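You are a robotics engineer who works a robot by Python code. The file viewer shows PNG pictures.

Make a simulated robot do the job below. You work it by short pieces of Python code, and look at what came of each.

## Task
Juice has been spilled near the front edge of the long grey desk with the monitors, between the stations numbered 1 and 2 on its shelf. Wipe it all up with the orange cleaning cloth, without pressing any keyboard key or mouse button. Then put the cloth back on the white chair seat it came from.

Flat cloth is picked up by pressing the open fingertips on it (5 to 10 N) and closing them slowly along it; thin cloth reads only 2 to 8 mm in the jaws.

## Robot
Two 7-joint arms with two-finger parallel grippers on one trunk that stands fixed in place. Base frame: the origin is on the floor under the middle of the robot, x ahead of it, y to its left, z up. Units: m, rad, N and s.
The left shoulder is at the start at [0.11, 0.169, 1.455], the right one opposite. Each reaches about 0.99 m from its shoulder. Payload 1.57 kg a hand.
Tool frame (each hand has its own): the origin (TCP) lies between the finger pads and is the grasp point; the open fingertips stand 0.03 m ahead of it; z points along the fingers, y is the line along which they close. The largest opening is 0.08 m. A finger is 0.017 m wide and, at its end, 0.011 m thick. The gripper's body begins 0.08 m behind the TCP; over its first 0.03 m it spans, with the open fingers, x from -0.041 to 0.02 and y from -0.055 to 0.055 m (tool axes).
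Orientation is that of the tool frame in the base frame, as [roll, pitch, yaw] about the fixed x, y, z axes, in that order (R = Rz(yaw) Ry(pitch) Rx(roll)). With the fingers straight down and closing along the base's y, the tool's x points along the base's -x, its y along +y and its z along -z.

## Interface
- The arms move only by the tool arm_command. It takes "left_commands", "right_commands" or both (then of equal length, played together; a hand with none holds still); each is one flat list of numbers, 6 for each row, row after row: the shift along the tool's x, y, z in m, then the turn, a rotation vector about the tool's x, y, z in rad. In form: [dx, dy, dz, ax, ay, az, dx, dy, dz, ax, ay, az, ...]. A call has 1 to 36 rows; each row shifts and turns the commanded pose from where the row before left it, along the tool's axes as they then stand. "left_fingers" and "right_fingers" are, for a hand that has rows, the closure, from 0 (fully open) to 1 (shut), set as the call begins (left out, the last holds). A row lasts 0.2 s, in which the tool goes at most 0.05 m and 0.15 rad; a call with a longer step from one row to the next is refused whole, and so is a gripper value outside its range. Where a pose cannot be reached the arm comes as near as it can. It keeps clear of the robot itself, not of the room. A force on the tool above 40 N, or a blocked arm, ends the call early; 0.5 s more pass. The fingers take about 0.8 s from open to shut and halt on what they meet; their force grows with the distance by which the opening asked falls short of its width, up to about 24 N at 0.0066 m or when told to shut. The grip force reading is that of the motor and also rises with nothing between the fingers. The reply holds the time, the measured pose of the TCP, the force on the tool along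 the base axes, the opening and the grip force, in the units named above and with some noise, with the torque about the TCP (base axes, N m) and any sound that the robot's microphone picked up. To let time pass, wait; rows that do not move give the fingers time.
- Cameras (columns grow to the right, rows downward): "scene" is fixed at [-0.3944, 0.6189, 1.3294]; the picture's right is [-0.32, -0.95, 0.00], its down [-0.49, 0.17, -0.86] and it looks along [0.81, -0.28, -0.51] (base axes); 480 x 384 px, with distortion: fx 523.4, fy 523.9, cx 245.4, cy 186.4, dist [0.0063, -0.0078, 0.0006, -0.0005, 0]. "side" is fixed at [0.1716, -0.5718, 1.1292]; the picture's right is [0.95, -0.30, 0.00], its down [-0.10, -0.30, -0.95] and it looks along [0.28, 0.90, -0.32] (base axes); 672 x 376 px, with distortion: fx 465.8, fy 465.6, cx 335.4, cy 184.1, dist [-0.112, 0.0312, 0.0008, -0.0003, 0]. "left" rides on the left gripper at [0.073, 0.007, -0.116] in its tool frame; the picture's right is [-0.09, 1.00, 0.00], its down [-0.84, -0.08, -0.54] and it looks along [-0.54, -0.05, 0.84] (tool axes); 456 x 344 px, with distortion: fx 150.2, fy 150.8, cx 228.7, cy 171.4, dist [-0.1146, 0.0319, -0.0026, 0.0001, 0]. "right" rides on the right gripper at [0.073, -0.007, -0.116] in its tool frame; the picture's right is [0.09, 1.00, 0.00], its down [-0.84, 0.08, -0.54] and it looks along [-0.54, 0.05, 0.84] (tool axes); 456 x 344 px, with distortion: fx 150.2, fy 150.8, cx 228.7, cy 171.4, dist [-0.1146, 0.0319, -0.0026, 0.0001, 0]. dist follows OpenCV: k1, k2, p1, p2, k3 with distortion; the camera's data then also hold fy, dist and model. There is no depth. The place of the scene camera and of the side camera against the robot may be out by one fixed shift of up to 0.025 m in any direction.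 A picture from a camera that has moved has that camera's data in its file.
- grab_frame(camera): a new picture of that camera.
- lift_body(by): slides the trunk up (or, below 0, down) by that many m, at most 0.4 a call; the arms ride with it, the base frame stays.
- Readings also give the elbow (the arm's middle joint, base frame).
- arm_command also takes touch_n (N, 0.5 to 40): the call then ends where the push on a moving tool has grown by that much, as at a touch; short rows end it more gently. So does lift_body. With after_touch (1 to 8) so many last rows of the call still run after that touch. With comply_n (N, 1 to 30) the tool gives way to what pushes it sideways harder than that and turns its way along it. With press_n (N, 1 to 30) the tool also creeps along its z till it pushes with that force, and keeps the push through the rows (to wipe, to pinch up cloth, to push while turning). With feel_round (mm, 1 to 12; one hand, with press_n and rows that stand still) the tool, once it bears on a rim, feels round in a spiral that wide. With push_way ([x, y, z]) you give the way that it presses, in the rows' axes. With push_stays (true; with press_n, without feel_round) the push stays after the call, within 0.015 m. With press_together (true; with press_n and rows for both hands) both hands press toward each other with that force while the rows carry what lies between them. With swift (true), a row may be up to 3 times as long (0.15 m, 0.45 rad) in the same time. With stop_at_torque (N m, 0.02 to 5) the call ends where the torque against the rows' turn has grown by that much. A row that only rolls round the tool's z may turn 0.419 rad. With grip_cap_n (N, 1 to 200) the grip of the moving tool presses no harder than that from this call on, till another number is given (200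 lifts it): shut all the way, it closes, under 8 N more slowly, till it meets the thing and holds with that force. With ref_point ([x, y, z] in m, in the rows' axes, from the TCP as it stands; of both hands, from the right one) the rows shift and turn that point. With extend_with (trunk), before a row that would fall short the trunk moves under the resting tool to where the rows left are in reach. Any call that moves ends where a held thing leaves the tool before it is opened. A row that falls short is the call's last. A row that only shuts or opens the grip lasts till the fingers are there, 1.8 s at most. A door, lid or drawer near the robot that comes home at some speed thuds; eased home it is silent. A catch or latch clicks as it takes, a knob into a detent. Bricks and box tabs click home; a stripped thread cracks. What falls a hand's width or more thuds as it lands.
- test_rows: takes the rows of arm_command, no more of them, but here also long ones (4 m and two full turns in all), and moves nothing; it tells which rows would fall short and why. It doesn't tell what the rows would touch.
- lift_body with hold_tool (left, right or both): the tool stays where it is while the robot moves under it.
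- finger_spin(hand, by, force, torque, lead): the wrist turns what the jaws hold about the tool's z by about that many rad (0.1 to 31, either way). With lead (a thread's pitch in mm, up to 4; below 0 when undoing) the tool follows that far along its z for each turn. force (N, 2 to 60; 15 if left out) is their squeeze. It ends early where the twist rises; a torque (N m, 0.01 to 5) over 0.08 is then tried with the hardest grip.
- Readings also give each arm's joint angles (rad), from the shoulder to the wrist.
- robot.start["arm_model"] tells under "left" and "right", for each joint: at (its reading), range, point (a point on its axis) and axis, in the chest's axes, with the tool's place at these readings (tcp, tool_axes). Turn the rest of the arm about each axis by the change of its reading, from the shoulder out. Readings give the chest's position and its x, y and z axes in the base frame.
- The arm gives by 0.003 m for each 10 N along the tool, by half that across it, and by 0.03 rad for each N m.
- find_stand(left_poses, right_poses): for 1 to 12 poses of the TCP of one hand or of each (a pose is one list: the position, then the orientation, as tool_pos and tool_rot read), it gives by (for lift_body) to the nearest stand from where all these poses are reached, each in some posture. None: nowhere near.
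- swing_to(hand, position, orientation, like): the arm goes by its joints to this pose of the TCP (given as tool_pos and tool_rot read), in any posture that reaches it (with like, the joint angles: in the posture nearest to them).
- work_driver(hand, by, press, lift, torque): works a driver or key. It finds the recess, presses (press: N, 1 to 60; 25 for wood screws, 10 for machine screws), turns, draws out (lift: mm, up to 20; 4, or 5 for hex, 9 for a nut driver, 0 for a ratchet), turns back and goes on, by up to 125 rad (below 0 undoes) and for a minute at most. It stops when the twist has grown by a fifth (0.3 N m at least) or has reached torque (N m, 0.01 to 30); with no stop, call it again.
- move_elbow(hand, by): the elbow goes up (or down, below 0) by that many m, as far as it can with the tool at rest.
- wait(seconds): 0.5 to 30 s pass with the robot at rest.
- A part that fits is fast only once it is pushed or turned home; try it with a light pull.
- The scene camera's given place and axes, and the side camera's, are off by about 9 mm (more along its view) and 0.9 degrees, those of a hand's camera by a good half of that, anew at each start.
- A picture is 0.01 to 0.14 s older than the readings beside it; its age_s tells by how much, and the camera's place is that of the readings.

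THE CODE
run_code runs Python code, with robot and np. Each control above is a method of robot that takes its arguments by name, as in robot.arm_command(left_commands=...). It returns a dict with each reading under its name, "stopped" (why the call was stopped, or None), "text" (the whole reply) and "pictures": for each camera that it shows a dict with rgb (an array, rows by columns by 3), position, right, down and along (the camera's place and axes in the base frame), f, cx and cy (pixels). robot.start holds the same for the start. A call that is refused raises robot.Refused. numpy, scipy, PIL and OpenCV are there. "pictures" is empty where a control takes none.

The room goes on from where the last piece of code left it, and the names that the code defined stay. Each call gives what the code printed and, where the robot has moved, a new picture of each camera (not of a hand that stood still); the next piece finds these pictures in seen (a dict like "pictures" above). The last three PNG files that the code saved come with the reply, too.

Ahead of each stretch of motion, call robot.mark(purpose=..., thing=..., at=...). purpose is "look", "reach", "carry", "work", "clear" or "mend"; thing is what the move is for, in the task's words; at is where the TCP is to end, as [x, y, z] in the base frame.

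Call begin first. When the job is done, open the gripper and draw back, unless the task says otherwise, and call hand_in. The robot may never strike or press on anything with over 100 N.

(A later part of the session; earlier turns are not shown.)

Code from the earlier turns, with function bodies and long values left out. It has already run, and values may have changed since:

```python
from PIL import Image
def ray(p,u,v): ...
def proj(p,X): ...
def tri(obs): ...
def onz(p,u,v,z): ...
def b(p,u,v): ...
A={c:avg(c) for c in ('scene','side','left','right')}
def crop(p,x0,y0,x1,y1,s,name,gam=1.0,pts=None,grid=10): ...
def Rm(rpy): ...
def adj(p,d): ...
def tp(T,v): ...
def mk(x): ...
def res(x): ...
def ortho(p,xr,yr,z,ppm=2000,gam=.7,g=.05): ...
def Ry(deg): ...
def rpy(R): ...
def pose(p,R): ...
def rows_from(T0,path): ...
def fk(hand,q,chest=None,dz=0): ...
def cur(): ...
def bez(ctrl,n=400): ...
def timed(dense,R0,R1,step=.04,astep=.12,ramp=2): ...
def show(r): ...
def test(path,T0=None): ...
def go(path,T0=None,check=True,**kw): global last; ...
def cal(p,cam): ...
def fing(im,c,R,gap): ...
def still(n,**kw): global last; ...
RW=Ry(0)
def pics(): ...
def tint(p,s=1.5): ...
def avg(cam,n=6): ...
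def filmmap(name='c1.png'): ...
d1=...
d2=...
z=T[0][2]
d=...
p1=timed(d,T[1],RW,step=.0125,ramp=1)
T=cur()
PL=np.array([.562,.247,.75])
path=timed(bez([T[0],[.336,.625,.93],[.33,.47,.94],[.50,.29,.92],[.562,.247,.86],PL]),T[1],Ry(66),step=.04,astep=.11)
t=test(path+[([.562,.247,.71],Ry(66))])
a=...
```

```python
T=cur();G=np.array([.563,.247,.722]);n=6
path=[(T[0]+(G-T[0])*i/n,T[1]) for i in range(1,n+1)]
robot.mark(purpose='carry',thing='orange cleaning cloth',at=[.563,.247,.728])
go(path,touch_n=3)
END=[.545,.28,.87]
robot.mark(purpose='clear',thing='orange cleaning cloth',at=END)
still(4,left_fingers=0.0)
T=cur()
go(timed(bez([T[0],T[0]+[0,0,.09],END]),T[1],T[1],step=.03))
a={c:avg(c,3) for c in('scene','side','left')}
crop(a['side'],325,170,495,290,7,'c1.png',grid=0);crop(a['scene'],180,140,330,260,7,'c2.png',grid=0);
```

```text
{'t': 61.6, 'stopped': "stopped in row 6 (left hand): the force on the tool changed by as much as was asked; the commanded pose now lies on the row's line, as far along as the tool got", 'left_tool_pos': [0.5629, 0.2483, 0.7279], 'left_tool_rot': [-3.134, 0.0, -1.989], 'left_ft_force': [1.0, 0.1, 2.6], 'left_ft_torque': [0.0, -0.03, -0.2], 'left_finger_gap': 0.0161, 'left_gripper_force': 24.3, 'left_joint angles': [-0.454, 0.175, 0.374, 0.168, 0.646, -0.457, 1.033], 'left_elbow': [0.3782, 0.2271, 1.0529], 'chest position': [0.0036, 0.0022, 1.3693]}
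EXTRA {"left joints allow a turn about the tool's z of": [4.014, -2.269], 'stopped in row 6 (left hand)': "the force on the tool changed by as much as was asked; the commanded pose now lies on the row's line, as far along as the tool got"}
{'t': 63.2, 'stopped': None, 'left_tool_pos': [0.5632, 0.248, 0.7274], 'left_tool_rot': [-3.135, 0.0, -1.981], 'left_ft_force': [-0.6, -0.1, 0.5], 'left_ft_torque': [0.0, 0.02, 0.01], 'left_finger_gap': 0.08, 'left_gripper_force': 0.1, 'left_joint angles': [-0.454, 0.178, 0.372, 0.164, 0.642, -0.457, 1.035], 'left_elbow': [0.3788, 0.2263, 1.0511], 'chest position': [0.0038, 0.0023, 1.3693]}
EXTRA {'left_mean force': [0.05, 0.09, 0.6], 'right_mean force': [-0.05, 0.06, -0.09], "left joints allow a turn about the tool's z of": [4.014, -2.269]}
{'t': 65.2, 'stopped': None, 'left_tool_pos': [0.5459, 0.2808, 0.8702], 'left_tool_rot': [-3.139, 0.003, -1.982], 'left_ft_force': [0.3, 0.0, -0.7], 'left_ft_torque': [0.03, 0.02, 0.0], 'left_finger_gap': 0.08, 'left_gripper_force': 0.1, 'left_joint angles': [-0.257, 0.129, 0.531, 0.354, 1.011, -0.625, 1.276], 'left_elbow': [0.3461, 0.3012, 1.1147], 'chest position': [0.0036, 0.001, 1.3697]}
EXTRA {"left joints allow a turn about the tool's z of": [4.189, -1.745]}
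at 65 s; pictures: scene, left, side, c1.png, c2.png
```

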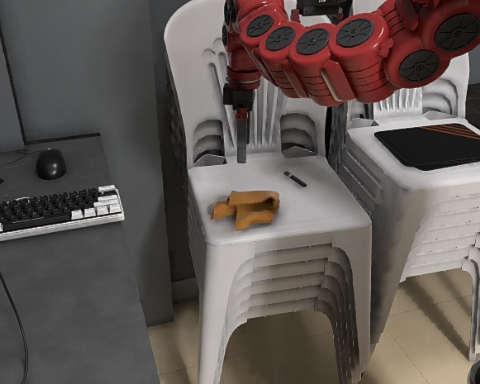

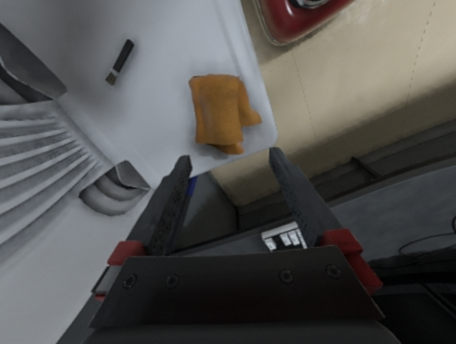

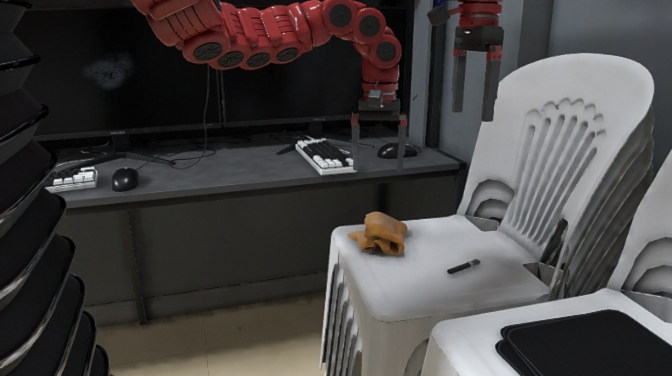

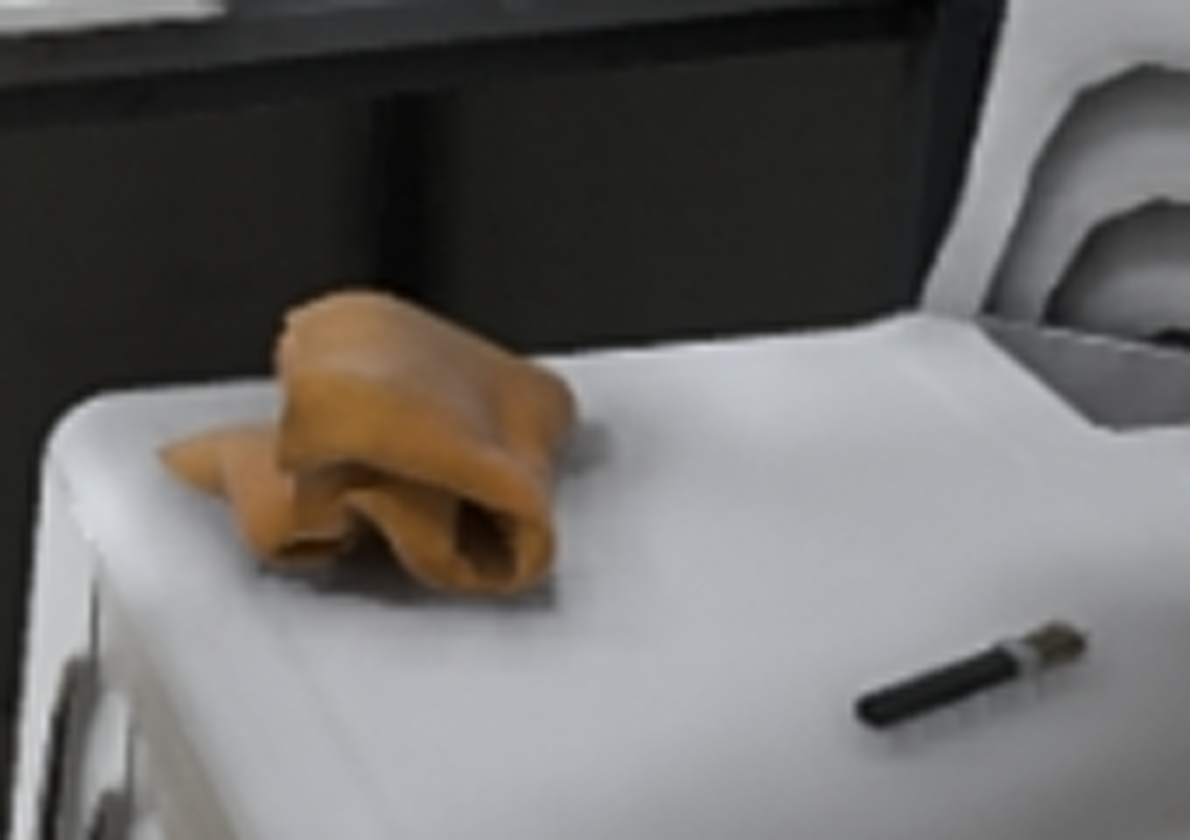

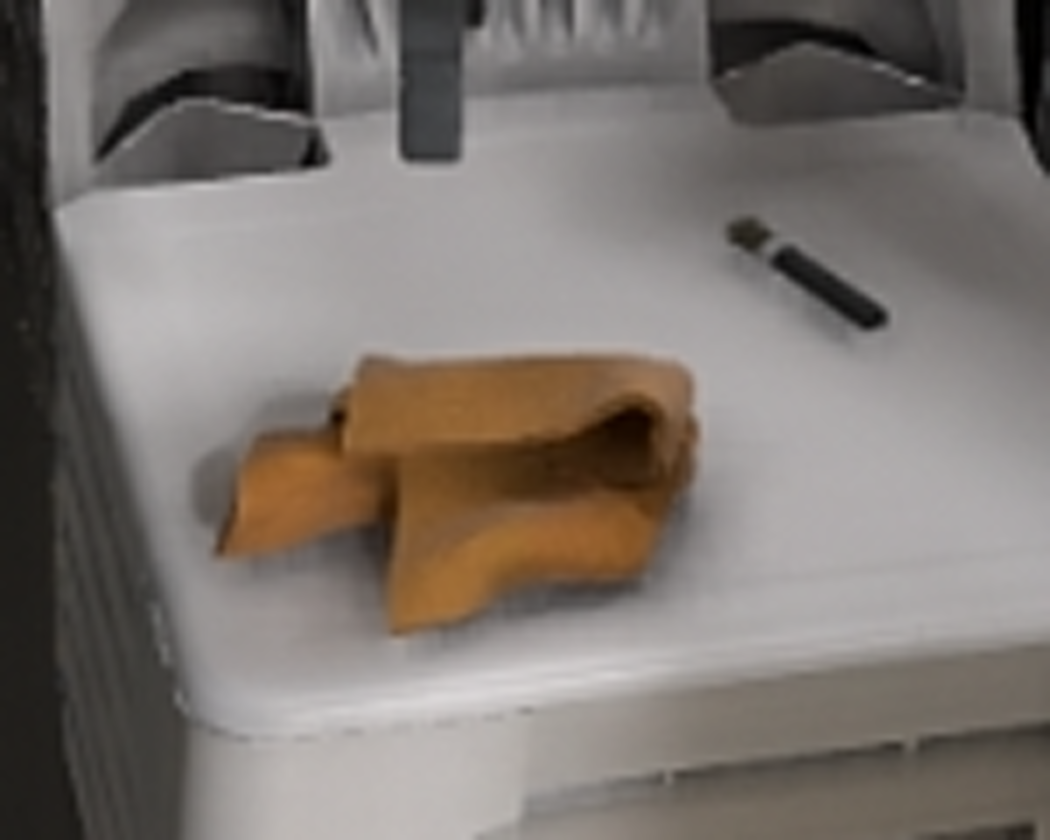

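```python
a={c:avg(c,5) for c in('scene','side')}
Image.fromarray(np.vstack([crop(A['side'],0,100,500,376,3,None,.6,grid=0),crop(a['side'],0,100,500,376,3,None,.6,grid=0)])).save('c1.png')
```

```text
at 65 s; pictures: c1.png
```

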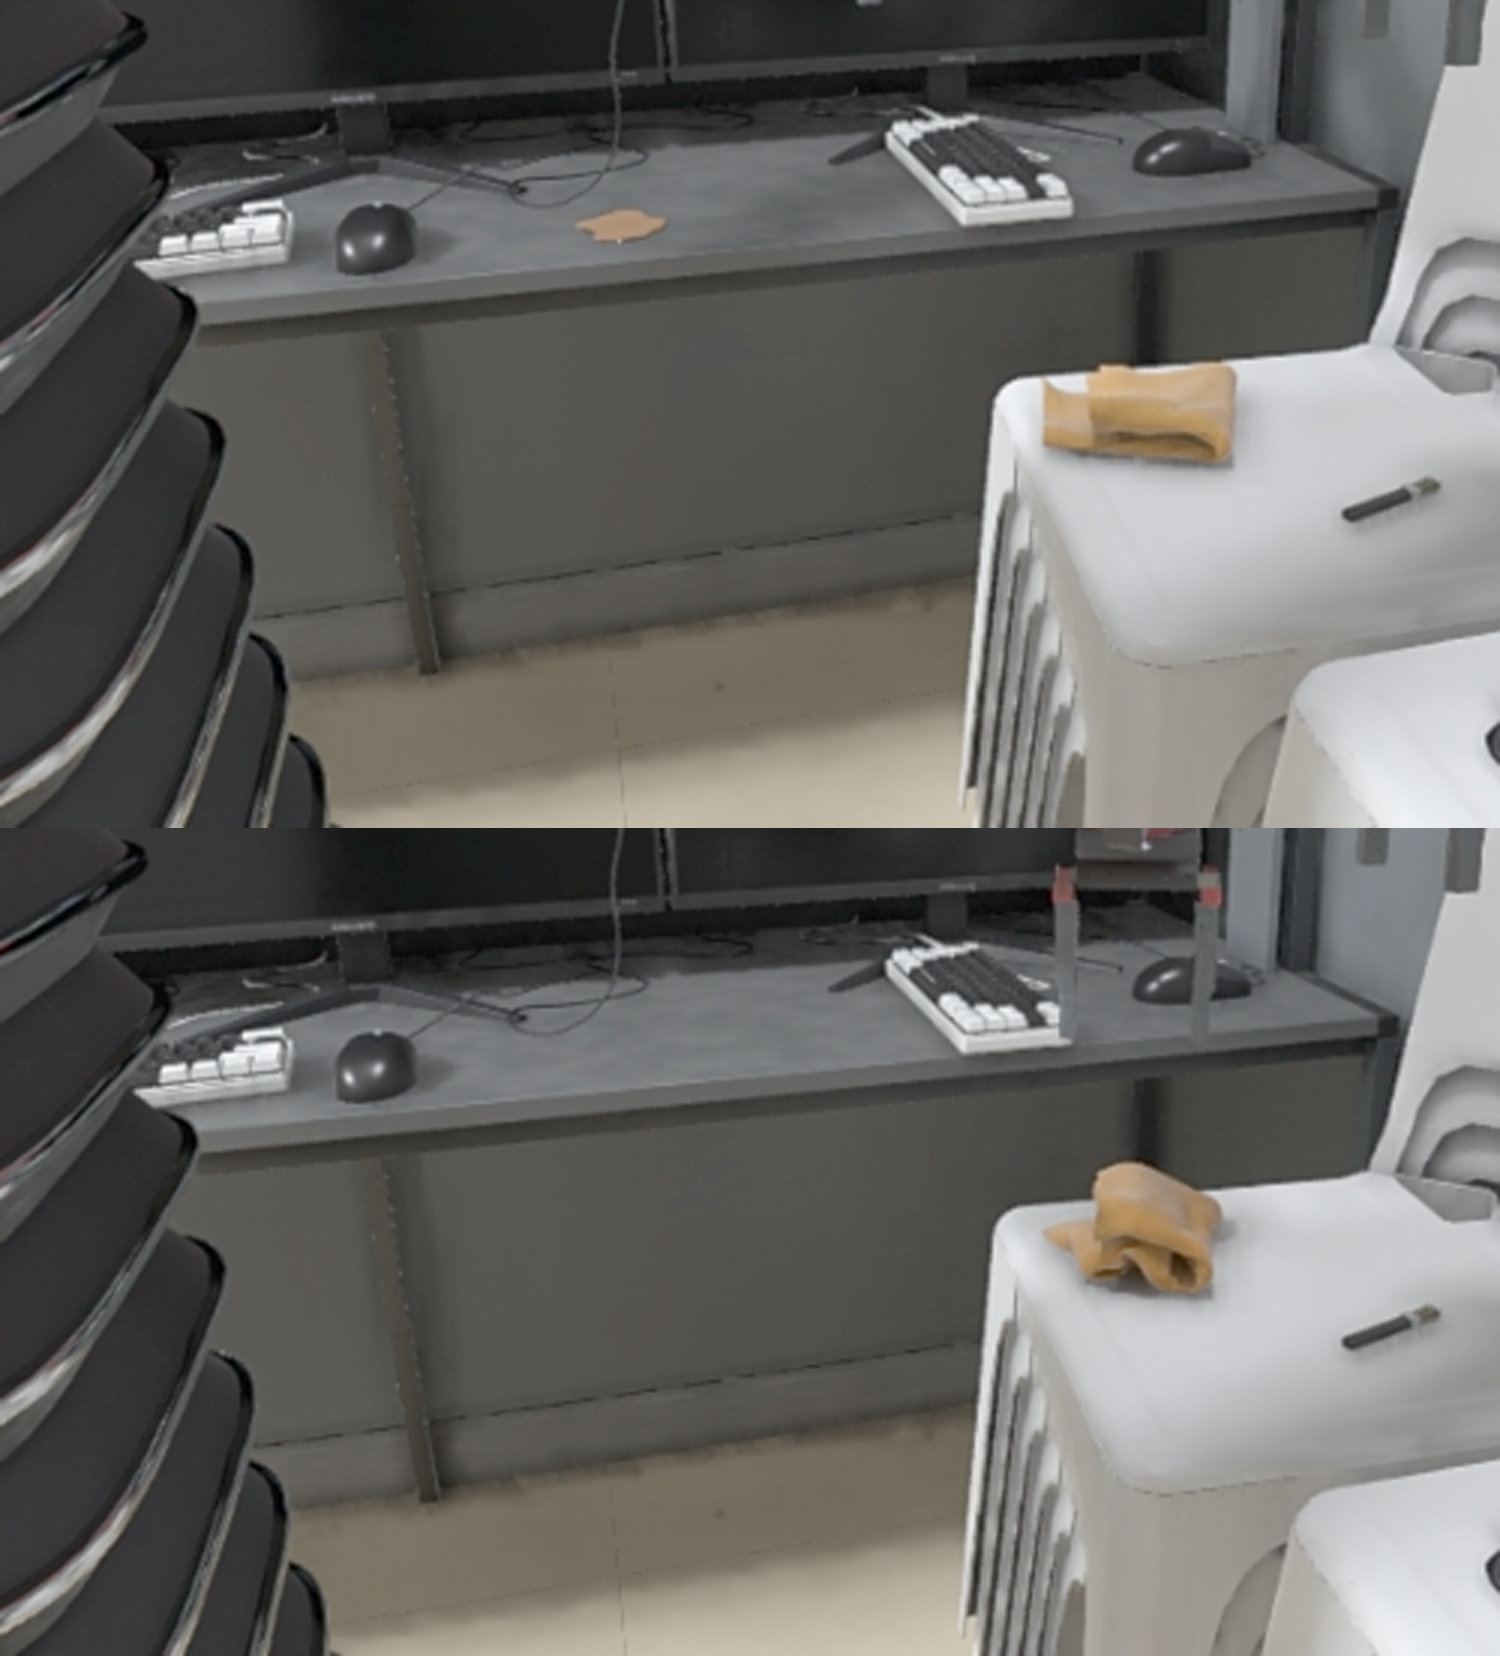

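Request:
hand_in()

```text
Handed in.
```

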